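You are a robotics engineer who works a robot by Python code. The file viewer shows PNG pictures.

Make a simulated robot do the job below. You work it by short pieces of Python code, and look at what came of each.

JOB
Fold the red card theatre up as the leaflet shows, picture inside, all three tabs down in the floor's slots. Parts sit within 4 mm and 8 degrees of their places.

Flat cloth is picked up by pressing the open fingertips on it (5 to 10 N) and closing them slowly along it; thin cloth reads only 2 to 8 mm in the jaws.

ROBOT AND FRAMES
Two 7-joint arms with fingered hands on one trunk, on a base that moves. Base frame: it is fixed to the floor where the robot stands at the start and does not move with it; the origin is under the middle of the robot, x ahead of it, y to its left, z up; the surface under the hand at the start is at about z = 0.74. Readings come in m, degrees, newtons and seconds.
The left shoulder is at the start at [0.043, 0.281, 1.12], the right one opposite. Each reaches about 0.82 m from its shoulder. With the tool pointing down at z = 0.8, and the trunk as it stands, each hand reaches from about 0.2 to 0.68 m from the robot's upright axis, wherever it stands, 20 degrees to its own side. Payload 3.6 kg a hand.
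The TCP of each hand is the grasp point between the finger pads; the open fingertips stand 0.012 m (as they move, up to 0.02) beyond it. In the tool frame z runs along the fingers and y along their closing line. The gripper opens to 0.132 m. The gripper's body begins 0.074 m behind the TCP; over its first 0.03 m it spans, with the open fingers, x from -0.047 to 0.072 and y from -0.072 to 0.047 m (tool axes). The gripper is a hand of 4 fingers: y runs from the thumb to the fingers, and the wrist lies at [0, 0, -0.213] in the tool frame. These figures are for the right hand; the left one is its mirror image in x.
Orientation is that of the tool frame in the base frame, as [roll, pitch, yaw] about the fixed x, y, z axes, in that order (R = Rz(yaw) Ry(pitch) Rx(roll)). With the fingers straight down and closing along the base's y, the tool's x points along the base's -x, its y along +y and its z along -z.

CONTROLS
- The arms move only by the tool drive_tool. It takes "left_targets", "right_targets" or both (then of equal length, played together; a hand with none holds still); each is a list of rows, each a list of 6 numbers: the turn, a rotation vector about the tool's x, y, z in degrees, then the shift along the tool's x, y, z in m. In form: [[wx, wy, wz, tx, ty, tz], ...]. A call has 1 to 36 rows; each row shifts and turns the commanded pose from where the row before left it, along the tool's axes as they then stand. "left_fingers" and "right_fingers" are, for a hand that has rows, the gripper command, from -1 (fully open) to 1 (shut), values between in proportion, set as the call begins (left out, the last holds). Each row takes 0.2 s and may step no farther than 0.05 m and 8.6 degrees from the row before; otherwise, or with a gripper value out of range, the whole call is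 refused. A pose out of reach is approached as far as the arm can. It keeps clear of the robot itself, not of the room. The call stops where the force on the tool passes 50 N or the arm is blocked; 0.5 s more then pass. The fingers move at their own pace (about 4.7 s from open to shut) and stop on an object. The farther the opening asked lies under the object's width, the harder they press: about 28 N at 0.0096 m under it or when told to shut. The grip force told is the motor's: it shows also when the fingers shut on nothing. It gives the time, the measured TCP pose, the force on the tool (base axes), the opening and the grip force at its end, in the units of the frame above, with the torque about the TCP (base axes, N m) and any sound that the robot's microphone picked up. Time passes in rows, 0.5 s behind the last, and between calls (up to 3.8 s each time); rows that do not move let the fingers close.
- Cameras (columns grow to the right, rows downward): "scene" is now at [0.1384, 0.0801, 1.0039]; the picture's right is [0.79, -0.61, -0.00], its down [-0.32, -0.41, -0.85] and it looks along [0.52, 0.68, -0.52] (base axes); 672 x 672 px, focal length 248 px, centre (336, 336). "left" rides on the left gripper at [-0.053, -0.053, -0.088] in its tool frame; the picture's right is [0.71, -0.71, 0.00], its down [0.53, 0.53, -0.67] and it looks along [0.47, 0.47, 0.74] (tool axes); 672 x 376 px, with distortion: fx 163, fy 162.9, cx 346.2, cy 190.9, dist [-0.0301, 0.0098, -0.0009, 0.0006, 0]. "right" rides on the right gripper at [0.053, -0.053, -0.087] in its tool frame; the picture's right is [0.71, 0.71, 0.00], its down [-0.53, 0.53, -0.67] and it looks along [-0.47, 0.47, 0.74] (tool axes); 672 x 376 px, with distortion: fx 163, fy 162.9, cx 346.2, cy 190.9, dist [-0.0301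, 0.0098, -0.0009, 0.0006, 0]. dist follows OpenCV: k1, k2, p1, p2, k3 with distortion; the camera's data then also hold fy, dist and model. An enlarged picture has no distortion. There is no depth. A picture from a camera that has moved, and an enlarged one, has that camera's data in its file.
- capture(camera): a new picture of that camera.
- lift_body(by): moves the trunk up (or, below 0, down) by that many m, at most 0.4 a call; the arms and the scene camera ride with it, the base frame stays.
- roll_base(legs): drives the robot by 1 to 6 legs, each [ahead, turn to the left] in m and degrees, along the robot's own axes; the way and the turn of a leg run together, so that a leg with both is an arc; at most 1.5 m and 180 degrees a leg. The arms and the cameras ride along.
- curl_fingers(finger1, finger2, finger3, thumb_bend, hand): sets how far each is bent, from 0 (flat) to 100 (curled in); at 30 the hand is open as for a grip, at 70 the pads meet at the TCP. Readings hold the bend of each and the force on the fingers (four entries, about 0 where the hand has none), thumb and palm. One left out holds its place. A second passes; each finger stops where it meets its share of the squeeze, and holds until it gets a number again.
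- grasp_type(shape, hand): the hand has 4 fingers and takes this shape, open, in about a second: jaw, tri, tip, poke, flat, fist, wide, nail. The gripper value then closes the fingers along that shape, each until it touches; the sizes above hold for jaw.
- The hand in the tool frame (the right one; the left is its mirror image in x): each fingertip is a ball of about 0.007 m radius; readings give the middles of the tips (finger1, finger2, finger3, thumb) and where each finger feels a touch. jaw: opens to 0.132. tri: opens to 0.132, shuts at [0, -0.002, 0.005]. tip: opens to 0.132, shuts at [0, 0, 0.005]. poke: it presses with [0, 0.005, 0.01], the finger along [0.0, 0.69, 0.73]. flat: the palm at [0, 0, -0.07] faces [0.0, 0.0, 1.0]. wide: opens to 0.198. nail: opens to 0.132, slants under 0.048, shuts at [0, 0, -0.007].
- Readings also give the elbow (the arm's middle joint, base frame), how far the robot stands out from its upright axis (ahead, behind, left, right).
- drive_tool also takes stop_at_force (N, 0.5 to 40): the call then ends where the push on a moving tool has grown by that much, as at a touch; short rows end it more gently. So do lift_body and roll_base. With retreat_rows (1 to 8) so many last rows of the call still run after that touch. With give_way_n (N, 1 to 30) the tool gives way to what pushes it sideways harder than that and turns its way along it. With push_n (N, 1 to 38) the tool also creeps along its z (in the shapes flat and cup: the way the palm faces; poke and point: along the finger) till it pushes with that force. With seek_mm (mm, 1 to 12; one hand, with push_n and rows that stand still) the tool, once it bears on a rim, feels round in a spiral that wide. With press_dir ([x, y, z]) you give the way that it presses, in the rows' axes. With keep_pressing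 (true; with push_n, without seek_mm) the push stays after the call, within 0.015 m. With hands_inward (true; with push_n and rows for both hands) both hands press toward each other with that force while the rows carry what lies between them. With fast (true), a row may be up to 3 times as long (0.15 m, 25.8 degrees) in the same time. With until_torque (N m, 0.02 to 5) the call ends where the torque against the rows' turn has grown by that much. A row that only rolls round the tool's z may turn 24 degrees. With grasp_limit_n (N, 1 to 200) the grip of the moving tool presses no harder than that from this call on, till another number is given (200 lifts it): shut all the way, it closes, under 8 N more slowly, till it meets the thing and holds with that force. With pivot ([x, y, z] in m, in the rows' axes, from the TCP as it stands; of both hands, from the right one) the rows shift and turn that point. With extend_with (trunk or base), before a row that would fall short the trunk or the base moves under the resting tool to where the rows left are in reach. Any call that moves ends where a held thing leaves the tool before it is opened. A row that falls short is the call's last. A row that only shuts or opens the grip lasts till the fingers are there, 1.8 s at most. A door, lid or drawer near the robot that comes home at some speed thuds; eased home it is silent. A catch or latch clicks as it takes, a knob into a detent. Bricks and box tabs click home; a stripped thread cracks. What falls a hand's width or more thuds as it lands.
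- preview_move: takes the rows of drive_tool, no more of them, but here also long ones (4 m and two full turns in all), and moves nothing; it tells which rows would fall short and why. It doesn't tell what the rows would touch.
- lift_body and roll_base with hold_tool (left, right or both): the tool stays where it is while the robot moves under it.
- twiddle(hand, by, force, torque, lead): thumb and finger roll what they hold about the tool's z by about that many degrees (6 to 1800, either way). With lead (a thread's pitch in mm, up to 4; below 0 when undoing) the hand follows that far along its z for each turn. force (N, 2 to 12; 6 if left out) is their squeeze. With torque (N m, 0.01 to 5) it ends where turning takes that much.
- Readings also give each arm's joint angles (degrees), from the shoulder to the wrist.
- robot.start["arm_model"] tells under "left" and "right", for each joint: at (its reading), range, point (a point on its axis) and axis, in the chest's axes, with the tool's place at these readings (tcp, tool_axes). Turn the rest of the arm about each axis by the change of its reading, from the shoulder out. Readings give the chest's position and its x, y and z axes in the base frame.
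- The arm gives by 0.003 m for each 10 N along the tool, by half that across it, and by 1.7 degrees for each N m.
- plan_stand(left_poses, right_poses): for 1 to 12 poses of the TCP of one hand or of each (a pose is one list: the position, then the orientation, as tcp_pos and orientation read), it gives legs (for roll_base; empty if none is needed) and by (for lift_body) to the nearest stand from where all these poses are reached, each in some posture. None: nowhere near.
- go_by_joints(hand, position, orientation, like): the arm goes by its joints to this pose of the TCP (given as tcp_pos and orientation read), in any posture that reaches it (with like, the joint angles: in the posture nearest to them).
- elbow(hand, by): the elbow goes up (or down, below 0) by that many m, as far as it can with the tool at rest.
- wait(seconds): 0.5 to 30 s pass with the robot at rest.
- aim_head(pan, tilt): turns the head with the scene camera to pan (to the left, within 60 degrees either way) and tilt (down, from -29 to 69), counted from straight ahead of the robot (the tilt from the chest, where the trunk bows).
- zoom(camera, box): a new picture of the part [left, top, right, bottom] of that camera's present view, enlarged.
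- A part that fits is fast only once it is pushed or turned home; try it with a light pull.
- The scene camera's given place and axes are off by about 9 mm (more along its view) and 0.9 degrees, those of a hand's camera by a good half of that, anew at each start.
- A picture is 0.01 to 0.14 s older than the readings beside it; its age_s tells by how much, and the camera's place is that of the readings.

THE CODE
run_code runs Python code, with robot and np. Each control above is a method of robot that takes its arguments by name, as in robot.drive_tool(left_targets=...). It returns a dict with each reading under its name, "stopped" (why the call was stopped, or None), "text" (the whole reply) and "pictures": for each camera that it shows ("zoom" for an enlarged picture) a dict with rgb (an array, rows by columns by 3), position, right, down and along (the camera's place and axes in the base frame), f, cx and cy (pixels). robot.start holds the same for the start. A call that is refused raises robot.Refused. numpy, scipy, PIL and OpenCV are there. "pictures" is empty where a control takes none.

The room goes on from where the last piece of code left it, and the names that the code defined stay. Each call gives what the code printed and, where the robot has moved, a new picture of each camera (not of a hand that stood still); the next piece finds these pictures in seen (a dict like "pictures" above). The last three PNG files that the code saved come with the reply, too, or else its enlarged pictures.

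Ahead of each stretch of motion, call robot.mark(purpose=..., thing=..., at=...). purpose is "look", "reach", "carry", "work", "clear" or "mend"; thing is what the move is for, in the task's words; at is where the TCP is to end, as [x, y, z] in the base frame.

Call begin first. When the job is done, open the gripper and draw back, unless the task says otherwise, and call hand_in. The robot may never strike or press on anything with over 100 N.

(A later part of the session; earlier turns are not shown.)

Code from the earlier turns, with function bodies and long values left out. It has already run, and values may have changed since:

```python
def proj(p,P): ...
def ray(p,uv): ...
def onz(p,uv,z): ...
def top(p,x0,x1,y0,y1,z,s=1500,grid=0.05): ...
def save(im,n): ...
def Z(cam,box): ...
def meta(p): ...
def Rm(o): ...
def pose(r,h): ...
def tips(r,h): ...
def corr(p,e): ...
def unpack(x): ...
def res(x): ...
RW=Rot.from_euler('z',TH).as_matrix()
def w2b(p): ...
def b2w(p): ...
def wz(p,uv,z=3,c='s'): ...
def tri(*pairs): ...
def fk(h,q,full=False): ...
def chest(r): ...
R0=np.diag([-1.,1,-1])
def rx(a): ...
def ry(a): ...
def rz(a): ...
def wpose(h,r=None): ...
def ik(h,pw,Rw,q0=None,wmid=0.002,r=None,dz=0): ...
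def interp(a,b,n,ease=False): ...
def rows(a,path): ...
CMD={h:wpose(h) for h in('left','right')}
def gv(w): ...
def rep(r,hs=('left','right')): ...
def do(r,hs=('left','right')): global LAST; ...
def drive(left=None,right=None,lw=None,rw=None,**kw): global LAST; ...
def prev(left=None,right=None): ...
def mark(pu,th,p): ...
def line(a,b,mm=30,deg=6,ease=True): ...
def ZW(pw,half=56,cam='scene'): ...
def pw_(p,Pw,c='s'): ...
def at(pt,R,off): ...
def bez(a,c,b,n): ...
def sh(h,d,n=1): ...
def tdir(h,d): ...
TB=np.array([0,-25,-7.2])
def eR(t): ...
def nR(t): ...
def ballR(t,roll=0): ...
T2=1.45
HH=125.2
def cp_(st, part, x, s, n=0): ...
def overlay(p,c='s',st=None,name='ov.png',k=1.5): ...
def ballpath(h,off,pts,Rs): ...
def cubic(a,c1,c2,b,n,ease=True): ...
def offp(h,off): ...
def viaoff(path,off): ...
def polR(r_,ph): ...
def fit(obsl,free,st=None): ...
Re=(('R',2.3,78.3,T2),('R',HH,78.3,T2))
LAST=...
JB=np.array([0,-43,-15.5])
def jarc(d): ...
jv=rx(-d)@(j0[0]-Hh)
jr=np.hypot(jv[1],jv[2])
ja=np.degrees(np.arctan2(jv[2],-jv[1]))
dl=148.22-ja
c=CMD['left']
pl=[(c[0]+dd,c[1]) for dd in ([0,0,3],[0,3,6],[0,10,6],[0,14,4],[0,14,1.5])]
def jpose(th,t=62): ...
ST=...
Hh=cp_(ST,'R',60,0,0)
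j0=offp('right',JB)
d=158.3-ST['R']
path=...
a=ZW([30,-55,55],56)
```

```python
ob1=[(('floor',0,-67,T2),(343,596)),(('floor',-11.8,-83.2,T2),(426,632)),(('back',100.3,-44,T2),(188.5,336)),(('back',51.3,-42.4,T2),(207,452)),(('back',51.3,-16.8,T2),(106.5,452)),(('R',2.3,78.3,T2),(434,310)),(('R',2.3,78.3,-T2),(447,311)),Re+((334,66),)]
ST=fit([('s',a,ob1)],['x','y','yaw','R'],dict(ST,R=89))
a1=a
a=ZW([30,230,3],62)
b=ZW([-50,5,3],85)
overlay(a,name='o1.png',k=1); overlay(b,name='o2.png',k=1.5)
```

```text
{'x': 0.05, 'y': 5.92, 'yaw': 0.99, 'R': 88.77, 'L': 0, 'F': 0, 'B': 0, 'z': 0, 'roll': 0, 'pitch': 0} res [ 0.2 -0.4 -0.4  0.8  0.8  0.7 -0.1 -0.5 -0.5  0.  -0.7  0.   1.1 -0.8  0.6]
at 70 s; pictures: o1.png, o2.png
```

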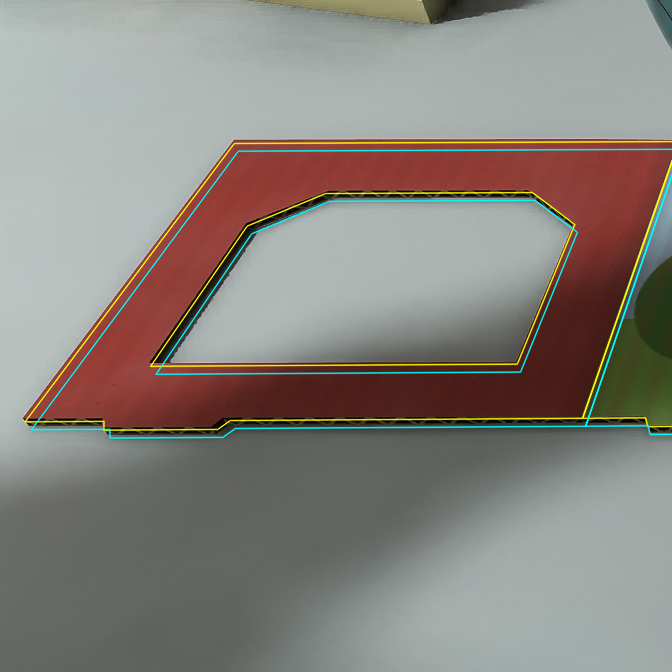

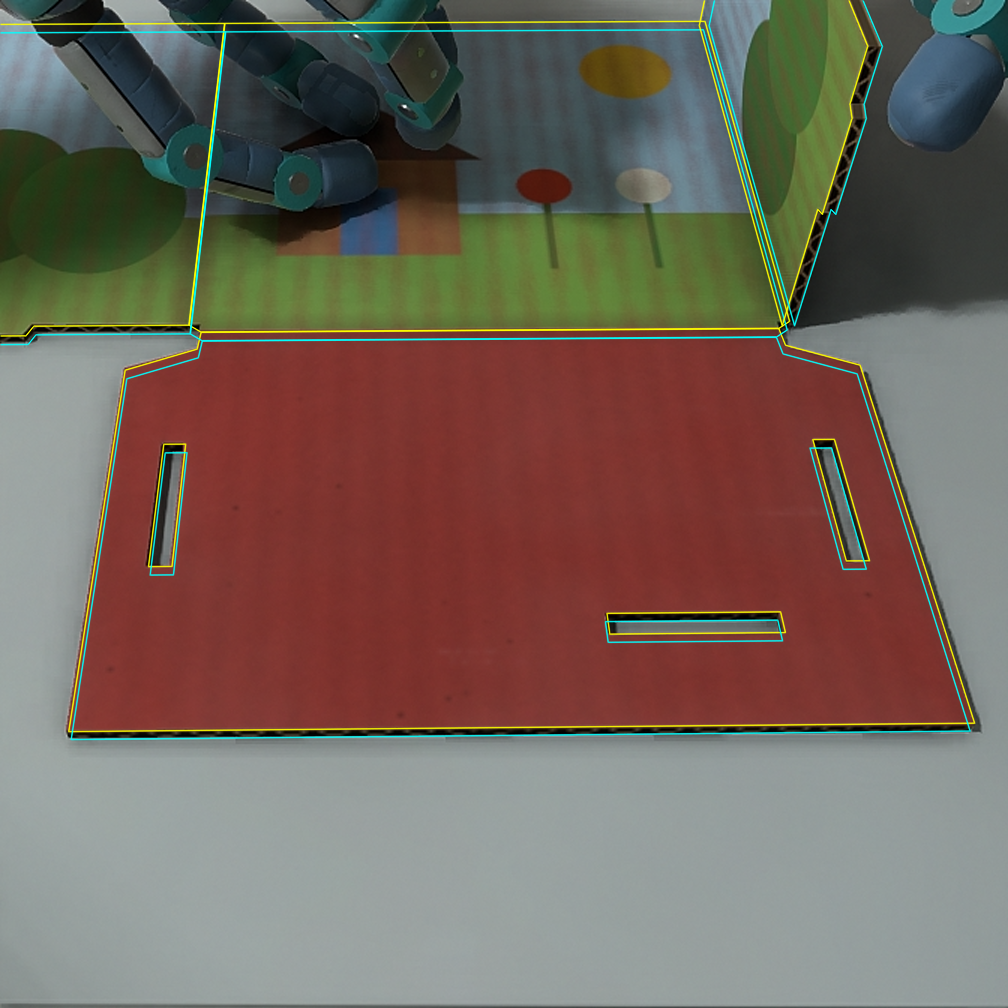

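```python
ST['yaw']=0.9
for yaw in (-60,-90):
    print(yaw,ik('left',[108,305,12],rx(0)@ry(-8)@rz(yaw)@R0),ik('left',[108,305,30],rx(-22)@ry(-8)@rz(yaw)@R0),ik('left',[112,120,200],rx(-15)@ry(-8)@rz(yaw)@R0),ik('left',[130,-58,95],rx(-25)@ry(0)@rz(yaw)@R0),ik('left',[-80,-58,139],rx(-20)@ry(-10)@rz(yaw)@R0),sep='\n')
RLp=rx(-3)@ry(-8)@rz(-70)@R0; RRh=rz(46)@R0
tl=(np.array([104,306,55.]),RLp); tr=(np.array([-60,-29,75.]),RRh)
pl=cubic(CMD['left'],CMD['left'][0]+[0,15,75],[95,280,110],tl,24)
pr=cubic(CMD['right'],CMD['right'][0]+[-10,-45,70],[-70,-50,170],tr,24)
print(np.abs(np.array(rows(CMD['left'],pl))).max(0),[round(np.linalg.norm(x[:3]),1) for x in rows(CMD['left'],pl)])
# clearance of the right fingers from the standing wall
ft=np.array(LAST['right_fingertips'])*1000
wall=np.array([cp_(ST,'R',x,s) for x in np.linspace(0,125,26) for s in np.linspace(0,78.3,17)])
print([int(min(np.linalg.norm(wall-(p+R@f),axis=1).min() for f in ft)) for p,R in pr])
prev(pl,pr)
```

```text
-60
(array([  70.,   58.,  -87.,   95., -105.,   62.,  -93.]), np.float64(0.0), np.float64(0.0), array([-100.,  499.,  342.]))
(array([  56.,   64.,  -69.,   93.,  -88.,   53., -114.]), np.float64(0.0), np.float64(0.0), array([-148.,  541.,  314.]))
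(array([ 93.,  49., -81.,  97., -83.,  66., -82.]), np.float64(0.0), np.float64(0.0), array([-57., 426., 435.]))
(array([ 85.,  15., -79.,  59., -81.,  59., -94.]), np.float64(0.0), np.float64(0.0), array([-32., 267., 337.]))
(array([  99.,   21.,  -89.,  116., -110.,   60.,  -25.]), np.float64(0.0), np.float64(0.0), array([-29., 275., 423.]))
-90
(array([  72.,   58.,  -90.,   95., -104.,   60., -123.]), np.float64(0.0), np.float64(0.0), array([-98., 497., 349.]))
(array([  55.,   64.,  -67.,   93.,  -88.,   54., -144.]), np.float64(0.0), np.float64(0.0), array([-149.,  541.,  311.]))
(array([  92.,   49.,  -80.,   97.,  -84.,   67., -112.]), np.float64(0.0), np.float64(0.0), array([-57., 427., 432.]))
(array([  84.,   14.,  -77.,   59.,  -82.,   60., -123.]), np.float64(0.0), np.float64(0.0), array([-33., 267., 333.]))
(array([ 100.,   21.,  -89.,  116., -110.,   60.,  -55.]), np.float64(0.0), np.float64(0.0), array([-29., 275., 425.]))
[2.766  0.0168 7.0083 0.0101 0.0188 0.0127] [np.float64(2.7), np.float64(3.5), np.float64(4.3), np.float64(4.9), np.float64(5.5), np.float64(6.0), np.float64(6.4), np.float64(6.8), np.float64(7.1), np.float64(7.3), np.float64(7.5), np.float64(7.5), np.float64(7.5), np.float64(7.5), np.float64(7.3), np.float64(7.1), np.float64(6.8), np.float64(6.4), np.float64(6.0), np.float64(2.8), np.float64(0.0), np.float64(0.0), np.float64(0.0), np.float64(0.0)]
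[21, 24, 28, 33, 39, 45, 50, 55, 59, 62, 64, 65, 64, 63, 62, 60, 59, 56, 54, 52, 50, 48, 47, 46]
every row is in reach
left
at 70 s; pictures: scene
```

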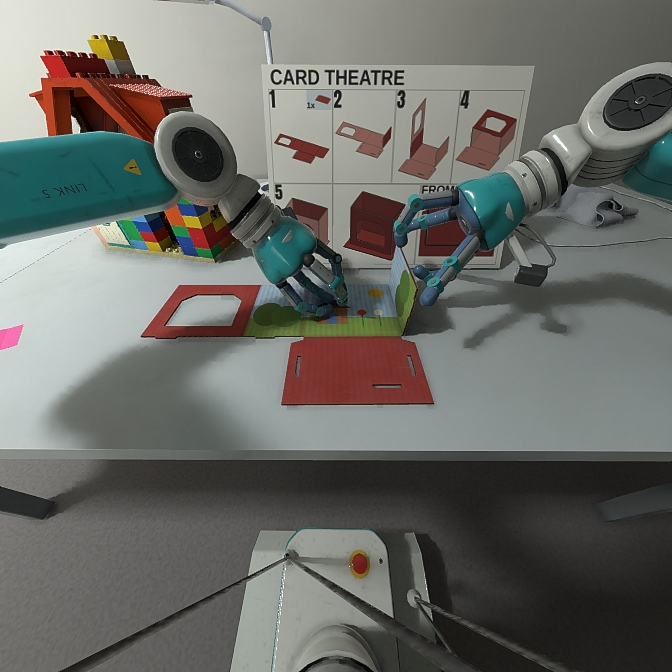

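```python
tl=(np.array([78,306,55.]),RLp)
s_=(CMD['left'][0]+[0,0,11],CMD['left'][1])
pl=[(CMD['left'][0]+[0,0,5],CMD['left'][1]),s_]+cubic(s_,s_[0]+[0,15,70],[72,280,110],tl,22)
mark('reach','front panel and floor of the card theatre',tl[0])
drive(left=pl,right=pr)
do(robot.grasp_type(shape='poke',hand='left'),['left']); print(LAST['left_fingertips'],LAST['left_bend'])
do(robot.grasp_type(shape='jaw',hand='right'))
a=ZW([70,306,100],75); b=ZW([78,306,50],130,'left')
```

```text
t 75.0 stopped: None
left p [ 76.8 306.7  51. ] cmd [ 78. 306.  55.] dR [-0.1  0.2  0.2] F [-1.4 -0.3 -0.1] T [-0.04  0.    0.01] w 0.0204 ff [0.1, 0.0, 0.0, 0.0, 0.0, 0.0]
   tips [[83.1, 290.8, 48.1], [93.1, 312.6, 47.8], [71.3, 322.3, 44.3], [62.0, 300.2, 43.8]] q [56.4, 62.6, -63.8, 106.5, -108.8, 74.5, -103.8] elb [-139.  536.  311.]
right p [-58.5 -29.2  74.9] cmd [-60. -29.  75.] dR [ 0.4  0.1 -0.2] F [0.  1.1 0.1] T [-0.03  0.02  0.  ] w 0.036 ff [0.0, 0.0, 0.0, 0.0, 0.0, 0.0]
   tips [[-121.3, -93.8, 78.8], [-76.5, -11.7, 82.8], [4.9, 35.3, 79.7], [-40.0, -46.7, 81.8]] q [69.3, 28.8, -72.0, 115.0, -108.3, 93.3, 141.2] elb [ -51. -321.  283.]
{"left joints allow a turn about the tool's z of": [70.0, -300.0], "right joints allow a turn about the tool's z of": [40.0, -320.0]}
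t 76.6 stopped: None
left p [ 76.7 306.4  51.1] cmd [ 78. 306.  55.] dR [-0.2 -0.1  0.2] F [-0.3  0.2  0.2] T [ 0.   -0.02  0.  ] w 0.0003 ff [0.1, 0.0, 0.0, 0.0, 0.0, 0.1]
   tips [[78.8, 291.6, 76.2], [91.4, 313.8, 75.8], [67.2, 325.1, 75.6], [79.0, 307.3, 46.4]] q [56.4, 62.6, -63.8, 106.5, -108.8, 74.5, -103.8] elb [-139.  536.  311.]
[[-0.0171, -0.0005, -0.0237], [-0.0007, 0.019, -0.0227], [0.0182, 0.0005, -0.0266], [0.0005, 0.0019, 0.005]] [77.0, 75.0, 77.0, 88.0]
t 77.5 stopped: None
left p [ 76.7 306.5  51.1] cmd [ 78. 306.  55.] dR [-0.2 -0.1  0.2] F [-0.2 -0.3  0.4] T [ 0.01  0.04 -0.02] w 0.0003 ff [0.0, 0.0, 0.0, 0.0, 0.1, 0.1]
   tips [[78.7, 290.6, 79.4], [90.3, 315.5, 80.1], [66.4, 325.4, 76.2], [77.4, 306.6, 46.3]] q [56.4, 62.6, -63.8, 106.5, -108.8, 74.5, -103.8] elb [-139.  536.  311.]
right p [-58.7 -29.1  74.5] cmd [-60. -29.  75.] dR [ 0.3  0.  -0.2] F [-0.   0.2  0.1] T [ 0.02 -0.01 -0.04] w 0.1298 ff [0.1, 0.0, 0.0, 0.0, 0.1, 0.1]
   tips [[-106.9, -79.3, 66.7], [-107.5, 18.8, 69.7], [-10.0, 20.6, 67.0], [-8.2, -78.4, 67.7]] q [69.3, 28.8, -72.0, 115.0, -108.3, 93.3, 141.2] elb [ -51. -321.  283.]
at 77 s; pictures: scene, right, left, 154_zoom.png, 156_zoom.png
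```

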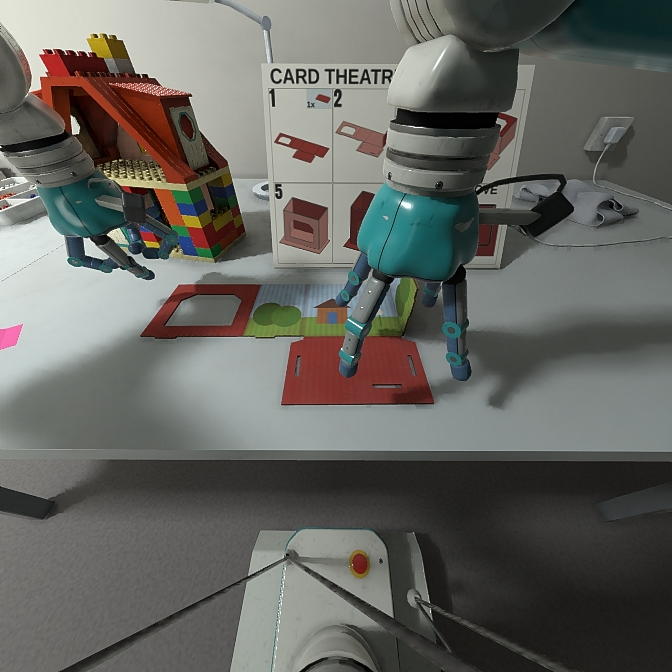

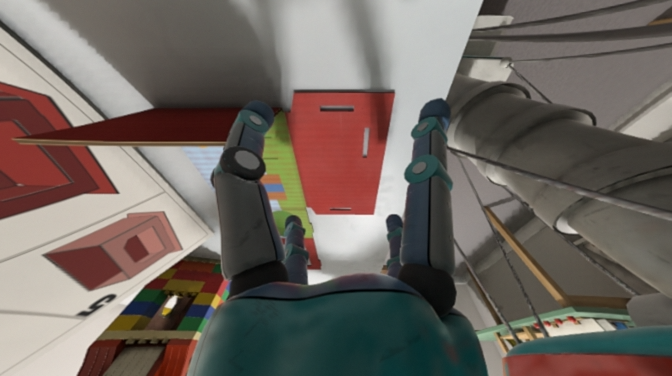

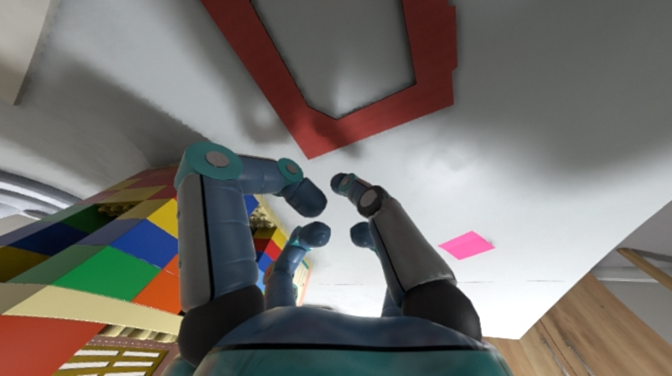

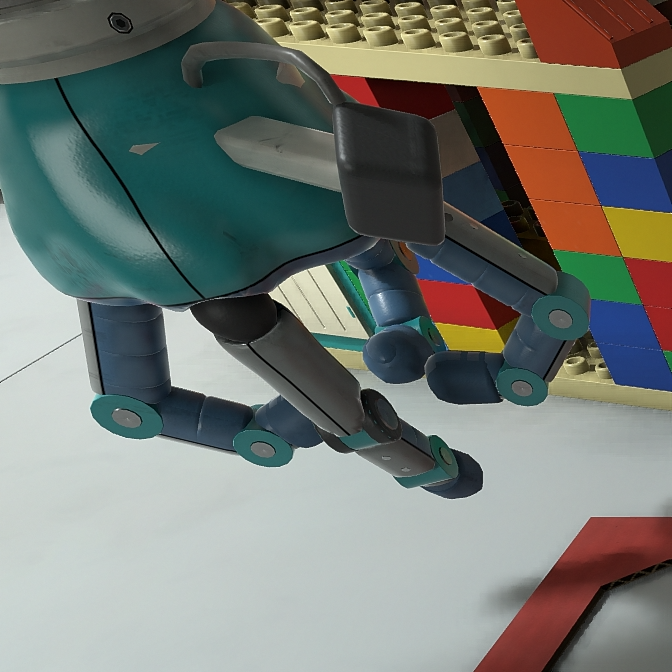

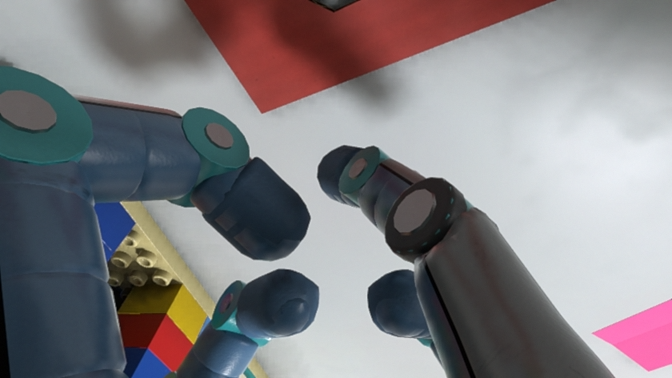

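```python
CMD['left']=(np.array([76.9,306.4,51.1]),CMD['left'][1])
PB=np.array([0.4,1.0,5.0])
e0=cp_(ST,'F',111,140.3,0); print(e0)
tl=at([e0[0],e0[1]+9,13],RLp,PB); tr=(np.array([-58.5,-28,21.]),RRh)
mark('reach','front panel and floor of the card theatre',tl[0])
drive(left=interp(CMD['left'],tl,10,True),right=interp(CMD['right'],tr,10,True),rw=72)
mark('work','floor of the card theatre',[-58.5,-28,14])
r=drive(right=sh('right',[0,0,-5],3)+sh('right',[0,0,-5],1)*5,push_n=20,keep_pressing=True)
mark('reach','front panel of the card theatre',tl[0]-[0,0,6])
r=drive(left=sh('left',[0,0,-10],9),stop_at_force=1.5)
a=ZW([70,280,20],56); b=ZW([107,300,10],60,'left'); c=ZW([-40,0,3],85)
```

```text
[106.4749 298.0262   1.45  ]
t 80.0 stopped: None
left p [104.8 307.   17.4] cmd [105.  306.6  17.9] dR [-0.2 -0.1  0.2] F [-0.3 -0.4 -1.3] T [-0.01 -0.02  0.03] w 0.0003 ff [0.1, 0.1, 0.0, 0.0, 0.1, 0.0]
   tips [[106.8, 291.1, 45.7], [118.3, 316.0, 46.4], [94.5, 325.9, 42.5], [105.5, 307.0, 12.6]] q [56.0, 57.4, -65.4, 96.8, -110.3, 71.5, -108.4] elb [-128.  515.  294.]
right p [-57.9 -28.4  21.3] cmd [-58.5 -28.   21. ] dR [ 0.2  0.1 -0.2] F [-0.2 -1.1 -0.4] T [-0.01  0.01 -0.01] w 0.071 ff [0.0, 0.0, 0.0, 0.0, 0.0, 0.1]
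   tips [[-87.2, -57.7, 16.3], [-88.7, 1.6, 17.1], [-29.0, 1.4, 15.8], [-28.0, -57.6, 16.3]] q [64.9, 27.1, -76.7, 110.4, -114.8, 88.8, 138.6] elb [ -63. -319.  253.]
{"left joints allow a turn about the tool's z of": [60.0, -320.0], "right joints allow a turn about the tool's z of": [50.0, -320.0]}
t 81.7 stopped: None
right p [-57.2 -27.5  13.4] cmd [-58.5 -28.   16. ] dR [ 0.3  0.1 -0.2] F [-0.9 -4.5 22.9] T [-0.31  0.2   0.09] w 0.0712 ff [11.0, 3.8, 3.4, 0.0, 3.7, 0.0]
   tips [[-87.0, -58.6, 8.8], [-88.0, 2.4, 9.3], [-28.3, 2.3, 7.9], [-27.4, -56.8, 8.3]] q [64.3, 26.7, -77.1, 109.5, -115.4, 88.2, 137.9] elb [ -65. -317.  248.]
{'left_mean force': [0.07, 0.05, 0.08], 'right_mean force': [1.03, -4.35, 21.11], 'right_still pressing with': 20, 'right_touch': [[0.043, -0.0006, 0.0133], [0.0006, 0.0427, 0.0132], [-0.0421, -0.0009, 0.0132], [-0.0001, -0.0458, 0.0126]], "right joints allow a turn about the tool's z of": [50.0, -320.0]}
t 83.8 stopped: stopped in row 8 (left hand): the force on the tool changed by as much as was asked; the commanded pose now lies on the row's line, as far along as the tool got
left p [103.9 307.2  12. ] cmd [105.  306.6   7.9] dR [-0.2 -0.2  0.2] F [-0.5 -0.5 -0.3] T [ 0.01  0.02 -0.04] w 0.0003 ff [0.0, 0.0, 0.1, 0.0, 0.2, 0.0]
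   tips [[105.8, 291.2, 40.3], [117.4, 316.1, 41.0], [93.5, 326.0, 37.1], [105.6, 307.4, 6.9]] q [55.6, 57.0, -65.8, 96.1, -110.8, 70.9, -108.6] elb [-127.  513.  289.]
{'right_still pressing with': 20, 'right_touch': [[0.044, -0.0007, 0.0126], [0.0002, 0.0424, 0.0131], [-0.0431, -0.001, 0.0136], None], "left joints allow a turn about the tool's z of": [60.0, -320.0], 'stopped in row 8 (left hand)': "the force on the tool changed by as much as was asked; the commanded pose now lies on the row's line, as far along as the tool got"}
at 84 s; pictures: scene, right, left, 162_zoom.png, 164_zoom.png, 166_zoom.png
```

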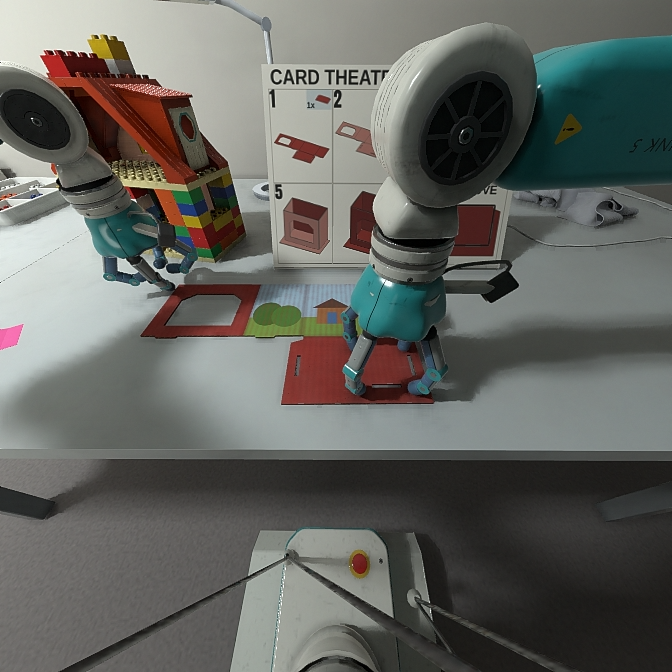

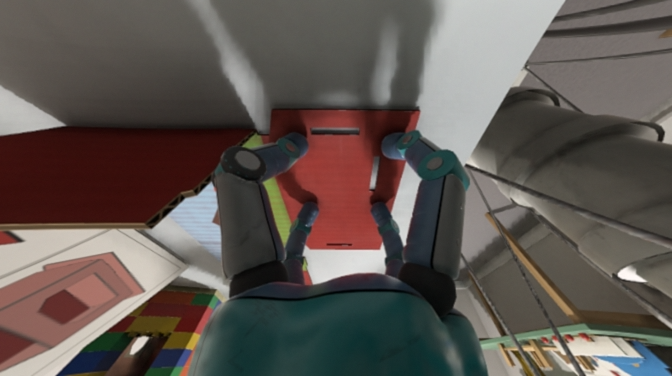

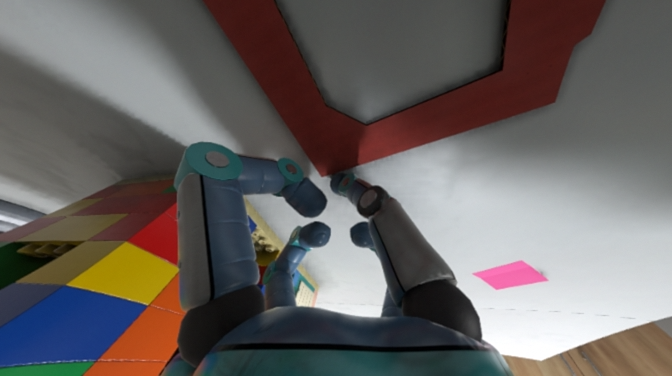

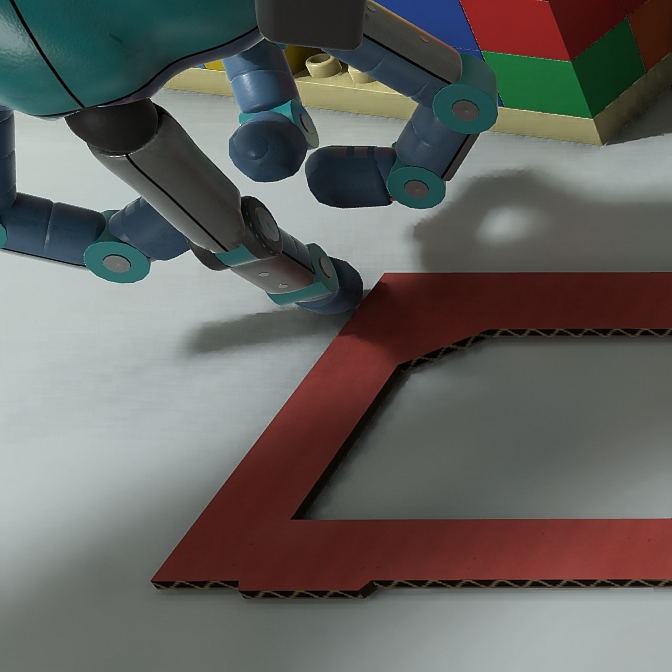

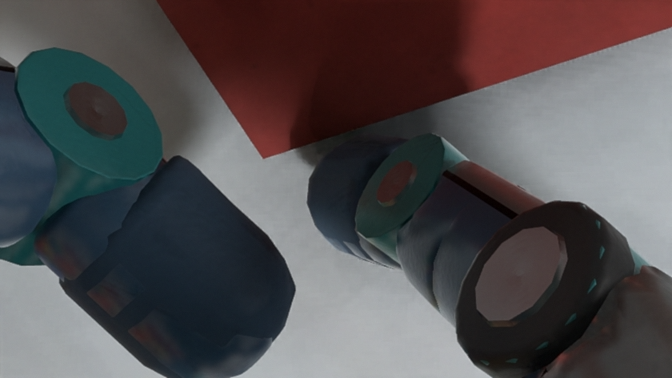

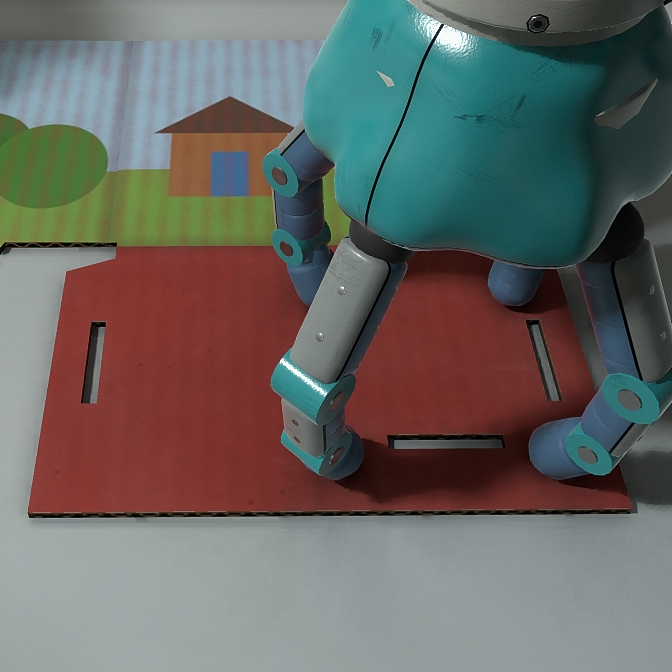

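```python
def ballF(L,F,psi,x=110,B=0,nu0=38):
    rel=L+F-psi
    if rel<nu0: nu=np.radians(nu0-rel); s,n=140.3+7*np.cos(nu),T2+7*np.sin(nu)
    elif rel<nu0+23.7: s,n=147.3,T2-7*np.radians(rel-nu0)
    elif rel<nu0+113.7: nu=-np.radians(rel-nu0-23.7); s,n=140.3+7*np.cos(nu),-T2+7*np.sin(nu)
    else: s,n=140.3-7*np.radians(rel-nu0-113.7),-T2-7
    return cp_(dict(ST,L=L,F=F,B=B),'F',x,s,n)
mark('work','front panel and left side wall of the card theatre',ballF(0,22,-16))
r=drive(left=sh('left',[0,-8,-0.4],8),stop_at_force=2.5)
b0,RL0=offp('left',PB); dB=b0-ballF(0,0,0); print('offset',dB)
path=[at(b0+[0,-0.3,-0.2],RL0,PB)]*2+[at(ballF(0,F,ps)+dB+[0,-0.3,-0.2],rx(ps)@RL0,PB) for F,ps in[(.13,-3),(.35,-6),(.75,-9),(1.3,-12),(2.2,-15),(3.5,-17),(5.2,-18),(7.5,-18),(10.5,-18),(14,-18),(17.5,-17),(20.5,-16),(22,-16)]]
r=drive(left=path,push_n=4,press_dir=tdir('left',[0,-1,-0.3]))
rep(r,['right'])
a=ZW([70,230,30],70); b=ZW(b2w(tips(r,'left'))[3],60,'left'); c=ZW([-40,0,3],85)
```

```text
t 85.3 stopped: stopped in row 5 (left hand): the force on the tool changed by as much as was asked; the commanded pose now lies on the row's line, as far along as the tool got
left p [104.8 303.   12. ] cmd [103.9 299.2  11.6] dR [0. 0. 0.] F [1.1 2.1 0.2] T [0.01 0.01 0.01] w 0.0003 ff [0.1, 0.0, 0.0, 0.0, 1.4, 0.1]
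   tips [[106.7, 287.1, 40.3], [118.3, 312.0, 41.0], [94.4, 321.9, 37.1], [105.2, 303.1, 7.0]] q [55.7, 56.5, -65.9, 96.1, -111.0, 71.0, -108.2] elb [-128.  514.  291.]
{'left_touch': [None, None, None, [-0.0035, -0.0026, 0.0101]], 'right_still pressing with': 20, 'right_touch': [[0.0441, -0.0001, 0.0121], [-0.0004, 0.0428, 0.0133], [-0.0435, -0.0006, 0.0131], None], "left joints allow a turn about the tool's z of": [60.0, -320.0], 'stopped in row 5 (left hand)': "the force on the tool changed by as much as was asked; the commanded pose now lies on the row's line, as far along as the tool got"}
offset [ 0.8918 -0.0255 -0.0401]
t 88.8 stopped: None
left p [103.8 279.9  62. ] cmd [104.9 294.3  62.5] dR [-0.  -0.  -0.1] F [-0.5 -0.3  0.5] T [ 0.02 -0.01 -0.03] w 0.0003 ff [0.1, 0.0, 0.0, 0.0, 0.0, 0.1]
   tips [[105.7, 272.4, 93.6], [117.4, 296.4, 87.4], [93.5, 304.9, 80.9], [104.6, 278.1, 55.9]] q [53.0, 61.7, -57.7, 98.9, -96.4, 64.3, -114.9] elb [-145.  534.  299.]
{'right_still pressing with': 20, 'right_touch': [[0.0443, -0.0009, 0.0114], [0.0017, 0.0404, 0.012], [-0.045, 0.0, 0.0132], None], "left joints allow a turn about the tool's z of": [50.0, -290.0]}
t 88.8 stopped: None
right p [-57.4 -27.   13.2] cmd [-57.2 -27.5  13.4] dR [-0.1 -0.4  0.5] F [-0.1 -2.1 19.5] T [-0.07  0.1   0.04] w 0.0722 ff [10.3, 1.0, 7.7, 0.0, 0.1, 0.0]
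   tips [[-86.9, -58.4, 8.4], [-86.3, 0.5, 8.6], [-27.3, 4.5, 8.8], [-25.7, -57.0, 8.1]] q [64.4, 26.6, -77.3, 109.6, -115.8, 88.3, 138.0] elb [ -64. -315.  248.]
{'right_still pressing with': 20, 'right_touch': [[0.0443, -0.0009, 0.0114], [0.0017, 0.0404, 0.012], [-0.045, 0.0, 0.0132], None], "left joints allow a turn about the tool's z of": [50.0, -290.0]}
at 89 s; pictures: scene, left, 171_zoom.png, 173_zoom.png, 175_zoom.png
```

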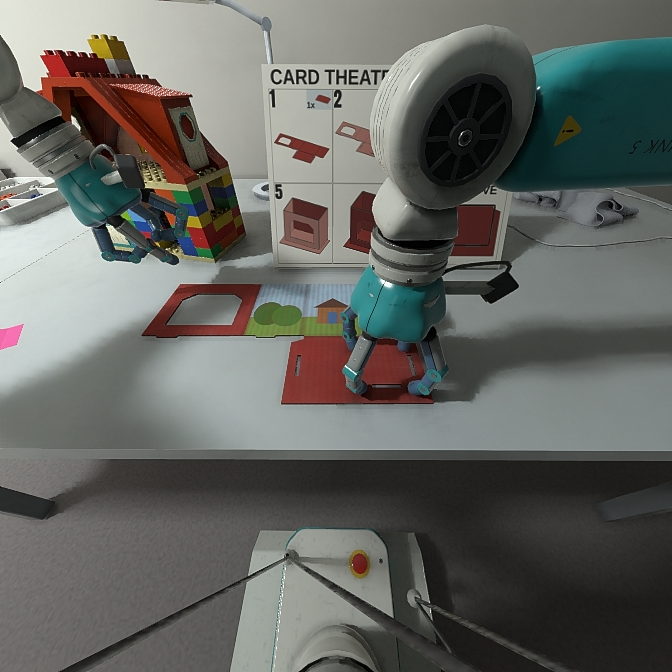

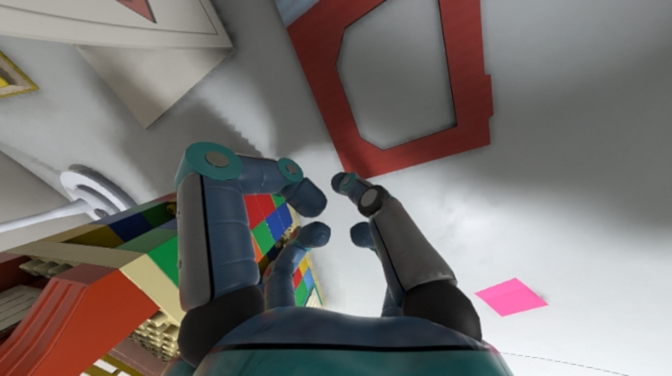

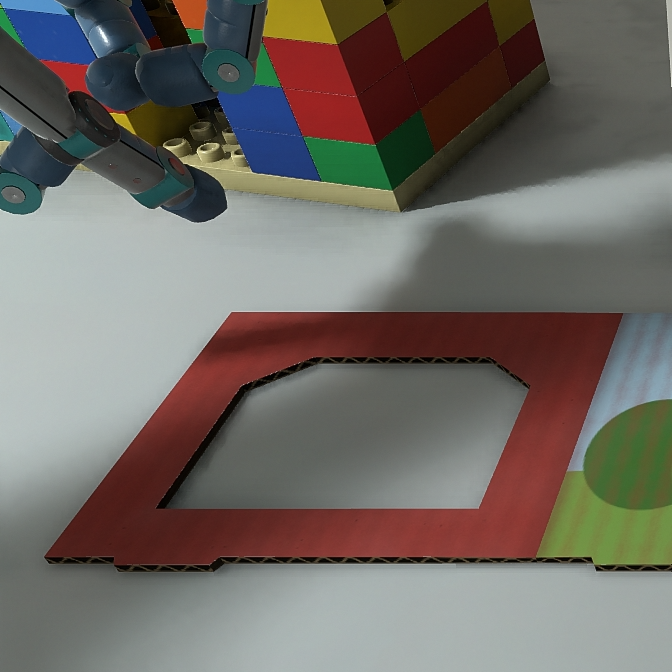

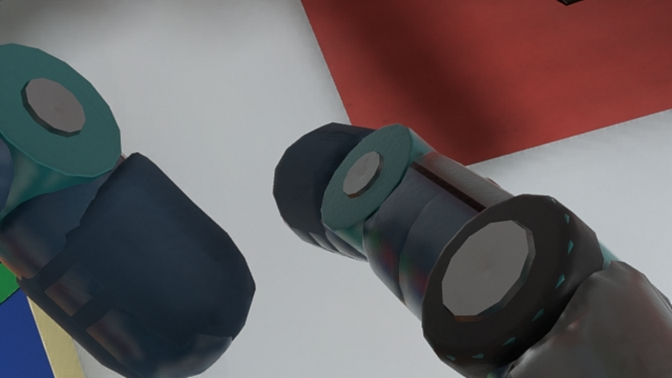

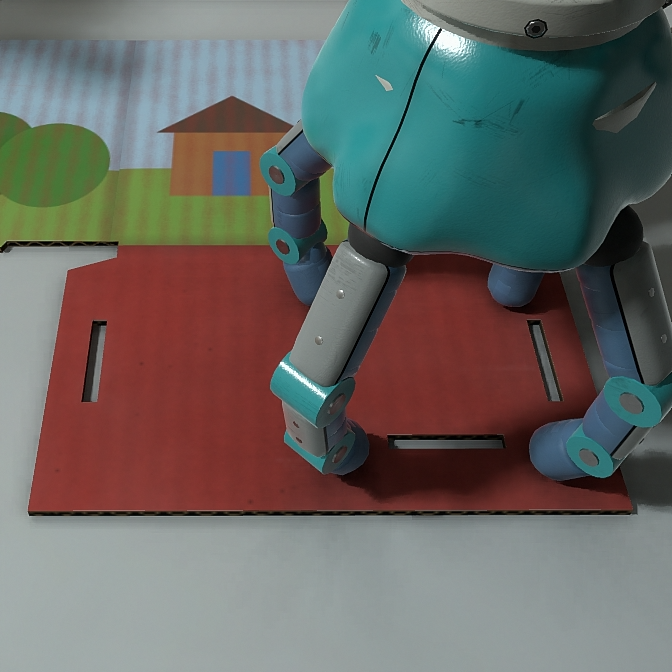

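```python
ST=fit([('s',a,[(('F',2.3,140.3,T2),(44,557)),(('F',HH,140.3,T2),(232,312)),(('F',HH,0,T2),(624,314)),(('F',22.5,22.2,T2),(481,509))]),('s',c,[(('floor',-101.7,83.2,T2),(28,511)),(('floor',-101.7,-83.2,T2),(630,508)),(('floor',-11.8,83.2,T2),(67,270))])],['x','y','yaw'])
e0=cp_(ST,'F',108,140.3,0); print(e0)
RLn=rz(0.7)@rx(-35)@rz(180)@R0
mid=np.array([72,305,62.]); Rb=rx(-30)@ry(-3)@rz(-70)@R0
def spin(R,a): return R@rz(-a)
p1=interp(CMD['left'],(mid,spin(Rb,18)),3)
p2=[(mid,spin(Rb,18+s_)) for s_ in np.cumsum([16,22,23.5,23.5,23.5,23.5,23.5,23.5,17])]
p3=interp(p2[-1],at([e0[0],e0[1]+13,12],RLn,PB),7,True)
path=p1+p2+p3
print([round(float(np.linalg.norm(x[:3])),1) for x in rows(CMD['left'],path)])
print(ik('left',*path[-1],q0=[53,62,-58,99,-90,50,120]))
prev(path)
```

```text
{'x': 0.3, 'y': 5.88, 'yaw': 0.55, 'R': 88.77, 'L': 0, 'F': 0, 'B': 0, 'z': 0, 'roll': 0, 'pitch': 0} res [ 1.4  0.  -0.2  1.1 -0.4 -0.9 -2.  -0.5 -0.7 -1.   1.5  0.5  0.3  0.3]
[105.4834 297.314    1.45  ]
[7.5, 7.5, 7.5, 16.0, 22.0, 23.5, 23.5, 23.5, 23.5, 23.5, 23.5, 17.0, 3.7, 5.3, 6.3, 6.6, 6.3, 5.3, 3.7]
(array([ 55.,  62., -72.,  78., -60.,  55., 100.]), np.float64(0.0), np.float64(0.0), array([-144.,  534.,  304.]))
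every row is in reach
left
at 89 s; pictures: scene
```

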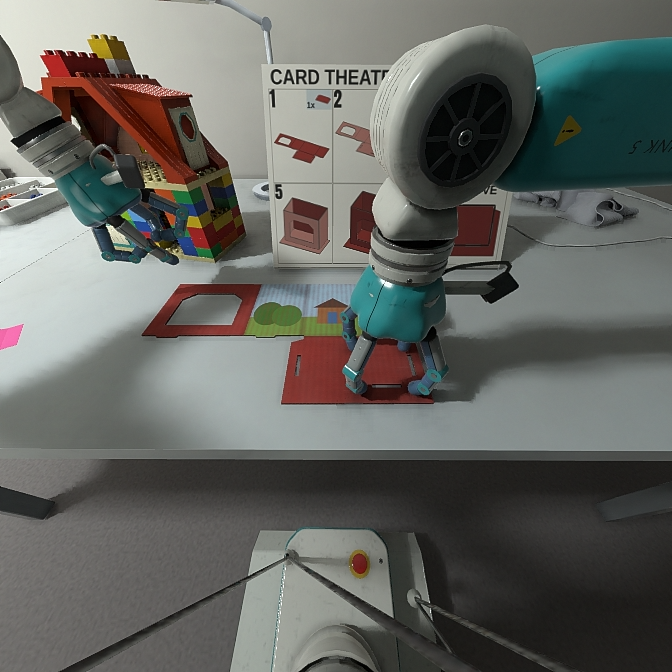

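```python
mark('mend','front panel of the card theatre',path[-1][0])
drive(left=path)
r=drive(left=sh('left',[0,0,-9],8),stop_at_force=2.5)
r=drive(left=sh('left',[0,-11,0.2],10),stop_at_force=3.5)
def touch(h,i):
    t=LAST.get(h+'_touch')
    if not t or t[i] is None: return None
    return (wpose(h)[1]@(np.array(t[i])-LAST[h+'_fingertips'][i])*1000).round(1)
print(touch('left',3))
a=ZW([90,290,10],56); b=ZW(b2w(tips(r,'left'))[3],56,'left')
```

```text
t 93.1 stopped: None
left p [105.4 315.9  15.7] cmd [105.  314.   15.5] dR [0.2 0.1 0.1] F [ 0.5 -0.   0.5] T [ 0.02 -0.05  0.  ] w 0.0003 ff [0.0, 0.0, 0.0, 0.0, 0.0, 0.0]
   tips [[86.8, 331.4, 37.4], [106.3, 315.8, 48.9], [123.8, 331.8, 38.1], [105.8, 312.2, 10.5]] q [52.9, 61.7, -67.2, 78.3, -63.5, 57.8, 101.5] elb [-147.  531.  293.]
{'right_still pressing with': 20, 'right_touch': [[0.0438, -0.0003, 0.0136], [0.0001, 0.0418, 0.0134], [-0.0431, -0.0001, 0.0133], None], "left joints allow a turn about the tool's z of": [270.0, -120.0]}
t 95.3 stopped: stopped in row 8 (left hand): the force on the tool changed by as much as was asked; the commanded pose now lies on the row's line, as far along as the tool got
left p [105.8 313.2   9.3] cmd [105.  314.    6.5] dR [0.2 0.1 0.1] F [-0.5 -0.9  1.9] T [-0.03 -0.   -0.02] w 0.0003 ff [0.0, 0.1, 0.1, 0.0, 1.8, 0.0]
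   tips [[87.3, 328.7, 31.0], [106.7, 313.1, 42.5], [124.3, 329.1, 31.7], [105.7, 310.2, 5.8]] q [52.5, 61.0, -67.3, 77.5, -63.5, 57.5, 100.9] elb [-146.  533.  292.]
{'left_touch': [None, None, None, [-0.0006, -0.003, 0.0107]], 'right_still pressing with': 20, 'right_touch': [[0.0446, 0.0005, 0.0131], [0.0011, 0.043, 0.0129], [-0.044, 0.0007, 0.0127], None], "left joints allow a turn about the tool's z of": [270.0, -120.0], 'stopped in row 8 (left hand)': "the force on the tool changed by as much as was asked; the commanded pose now lies on the row's line, as far along as the tool got"}
t 98.0 stopped: stopped in row 10 (left hand): the force on the tool changed by as much as was asked; the commanded pose now lies on the row's line, as far along as the tool got
left p [104.5 305.4  10.1] cmd [105.8 302.2   9.5] dR [ 0.  -0.  -0.1] F [ 0.3 -0.4  3.6] T [-0.02 -0.   -0.01] w 0.0003 ff [0.0, 0.1, 0.0, 0.1, 3.2, 0.0]
   tips [[86.0, 321.0, 31.8], [105.4, 305.3, 43.3], [123.0, 321.3, 32.5], [105.0, 302.3, 5.5]] q [53.0, 60.6, -67.7, 78.4, -64.2, 56.8, 102.3] elb [-146.  532.  294.]
{'left_touch': [None, None, None, [0.0009, -0.0015, 0.0116]], 'right_still pressing with': 20, 'right_touch': [[0.0441, -0.0001, 0.0128], [0.0003, 0.0437, 0.013], [-0.0437, -0.0003, 0.0133], None], "left joints allow a turn about the tool's z of": [270.0, -120.0], 'stopped in row 10 (left hand)': "the force on the tool changed by as much as was asked; the commanded pose now lies on the row's line, as far along as the tool got"}
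[ 0.5 -2.3 -5.7]
at 98 s; pictures: scene, left, 183_zoom.png, 185_zoom.png
```

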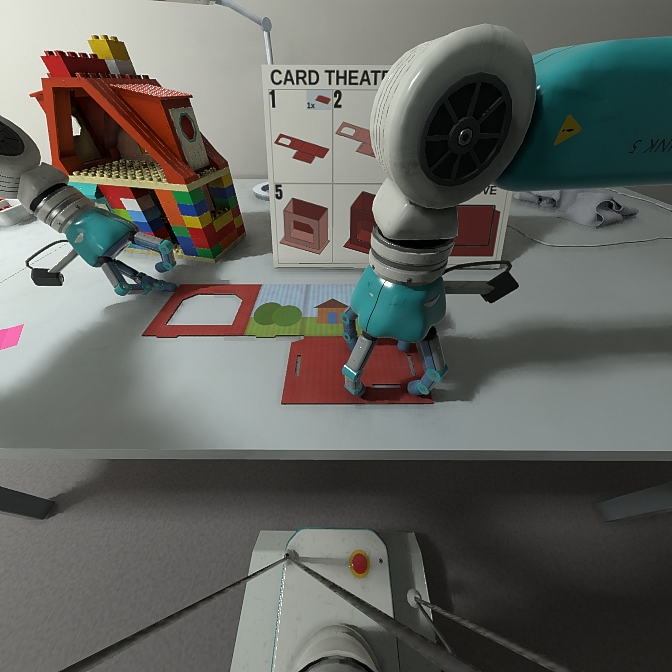

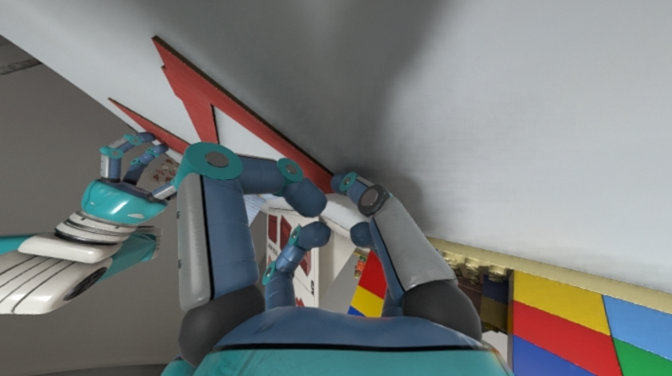

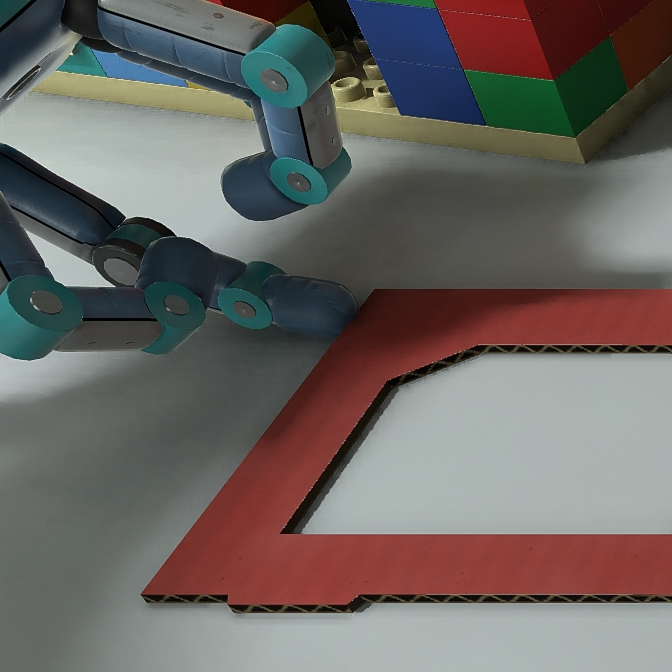

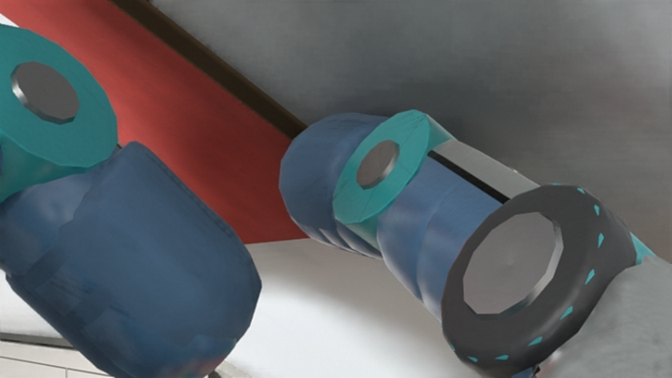

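```python
def mf(h): 
    return (np.array(LAST.get(h+'_mean force',LAST[h+'_ft_force']))@RW).round(2)
print('right before',mf('right'),(np.array(LAST['right_torque'])@RW).round(2))
b0,RL0=offp('left',PB)
path=[at(b0+d_,rx(t)@RL0,PB) for d_,t in (([0.4,-1,0],-1),([1.2,-2,0.1],-2),([2,-2.8,0.3],-3))]; path+=[path[-1]]*2
mark('work','front panel of the card theatre',path[-1][0])
r=drive(left=path); print(mf('left'),touch('left',3),mf('right'),(np.array(LAST['right_torque'])@RW).round(2))
a=ZW([90,290,10],56); b=ZW(b2w(tips(r,'left'))[3],56,'left')
```

```text
right before [-0.42 -2.17 20.2 ] [-0.09  0.27  0.05]
t 99.2 stopped: None
left p [107.2 305.9  10.3] cmd [106.5 302.8  10.2] dR [ 0.2 -0.   0. ] F [-0.5  3.7  5.5] T [ 0.01  0.02 -0.02] w 0.0003 ff [0.0, 0.1, 0.0, 0.0, 6.9, 0.0]
   tips [[88.6, 322.5, 31.2], [108.0, 307.4, 43.5], [125.6, 322.9, 31.9], [106.8, 301.7, 5.6]] q [51.5, 59.9, -65.9, 76.5, -61.4, 57.4, 99.0] elb [-144.  531.  282.]
{'left_mean force': [-2.03, 4.02, 4.73], 'left_touch': [None, None, None, [-0.0004, -0.0013, 0.0105]], 'right_mean force': [1.69, -2.39, 19.62], 'right_still pressing with': 20, 'right_touch': [[0.0438, -0.0005, 0.0135], [0.0011, 0.0445, 0.0131], [-0.0431, -0.0013, 0.013], None], "left joints allow a turn about the tool's z of": [270.0, -120.0]}
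[-0.82  4.43  4.73] [ 0.  -1.2 -4.4] [ 0.95 -2.77 19.62] [-0.13  0.2   0.  ]
at 99 s; pictures: scene, 189_zoom.png, 191_zoom.png
```

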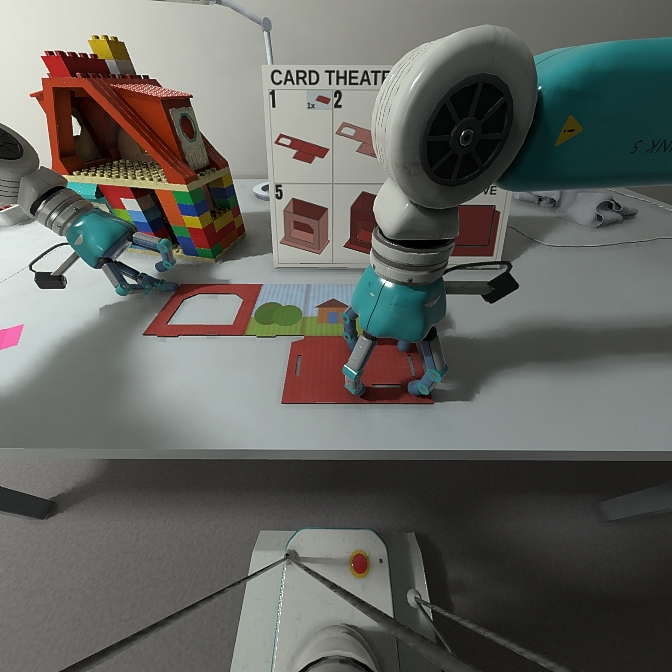

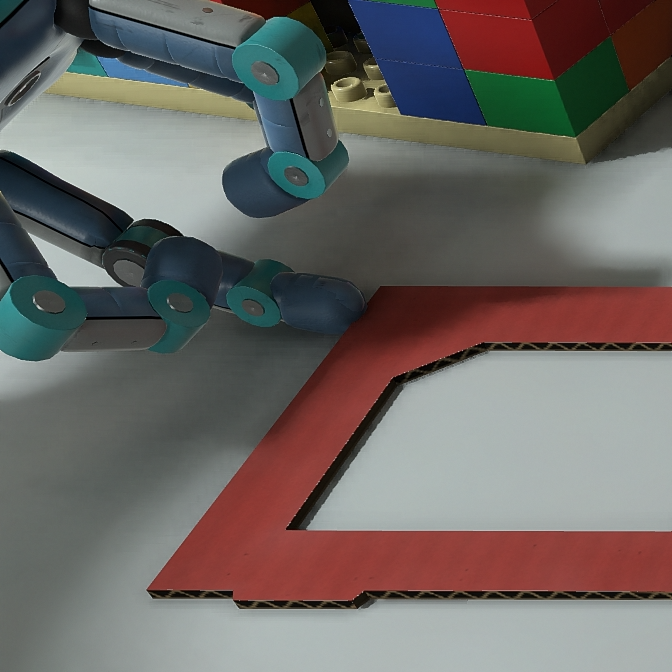

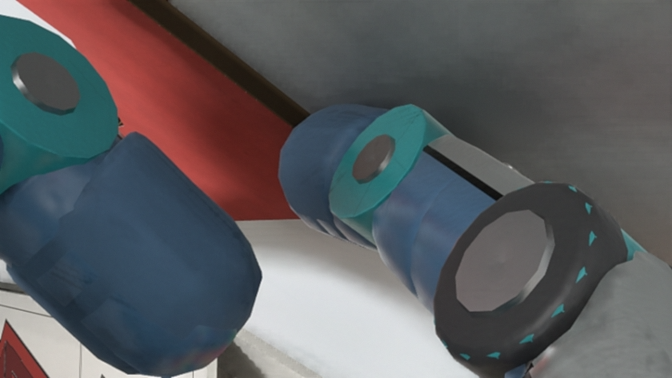

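```python
b1,RL1=offp('left',PB)
path=[at(b1+d_,rx(t)@RL1,PB) for d_,t in (([0.6,-0.9,0.5],-1.5),([1.2,-1.6,1.5],-3),([1.6,-2,3],-4.5),([1.8,-2.2,5.5],-6),([1.8,-2.3,9],-8),([1.8,-2.4,12],-9))]; path+=[path[-1]]*2
mark('work','front panel of the card theatre',path[-1][0])
r=drive(left=path); print(mf('left'),touch('left',3),mf('right'),(np.array(LAST['right_torque'])@RW).round(2))
a=ZW([70,240,10],66); b=ZW(b2w(tips(r,'left'))[3],56,'left')
```

```text
t 101.3 stopped: None
left p [109.1 305.3  19.9] cmd [108.3 300.9  21.6] dR [ 0.3 -0.   0.2] F [2.4 5.5 0.7] T [ 0.03 -0.03 -0.02] w 0.0003 ff [0.0, 0.1, 0.0, 0.0, 6.6, 0.0]
   tips [[90.4, 324.9, 38.0], [109.9, 312.0, 52.4], [127.4, 325.5, 38.6], [109.1, 300.4, 17.2]] q [47.7, 58.6, -60.6, 71.7, -53.0, 60.9, 90.4] elb [-151.  530.  269.]
{'left_mean force': [-0.04, 6.02, 0.06], 'left_touch': [None, None, None, [-0.0031, 0.0004, 0.0122]], 'right_mean force': [0.75, -2.46, 19.31], 'right_still pressing with': 20, 'right_touch': [[0.0435, -0.0004, 0.0118], [-0.0001, 0.0444, 0.0117], [-0.0433, -0.0009, 0.0127], None], "left joints allow a turn about the tool's z of": [270.0, -130.0]}
[1.65 5.79 0.06] [-3.  -4.2 -5.3] [ 0.03 -2.57 19.31] [-0.11  0.29 -0.09]
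at 101 s; pictures: scene, left, 195_zoom.png, 197_zoom.png
```

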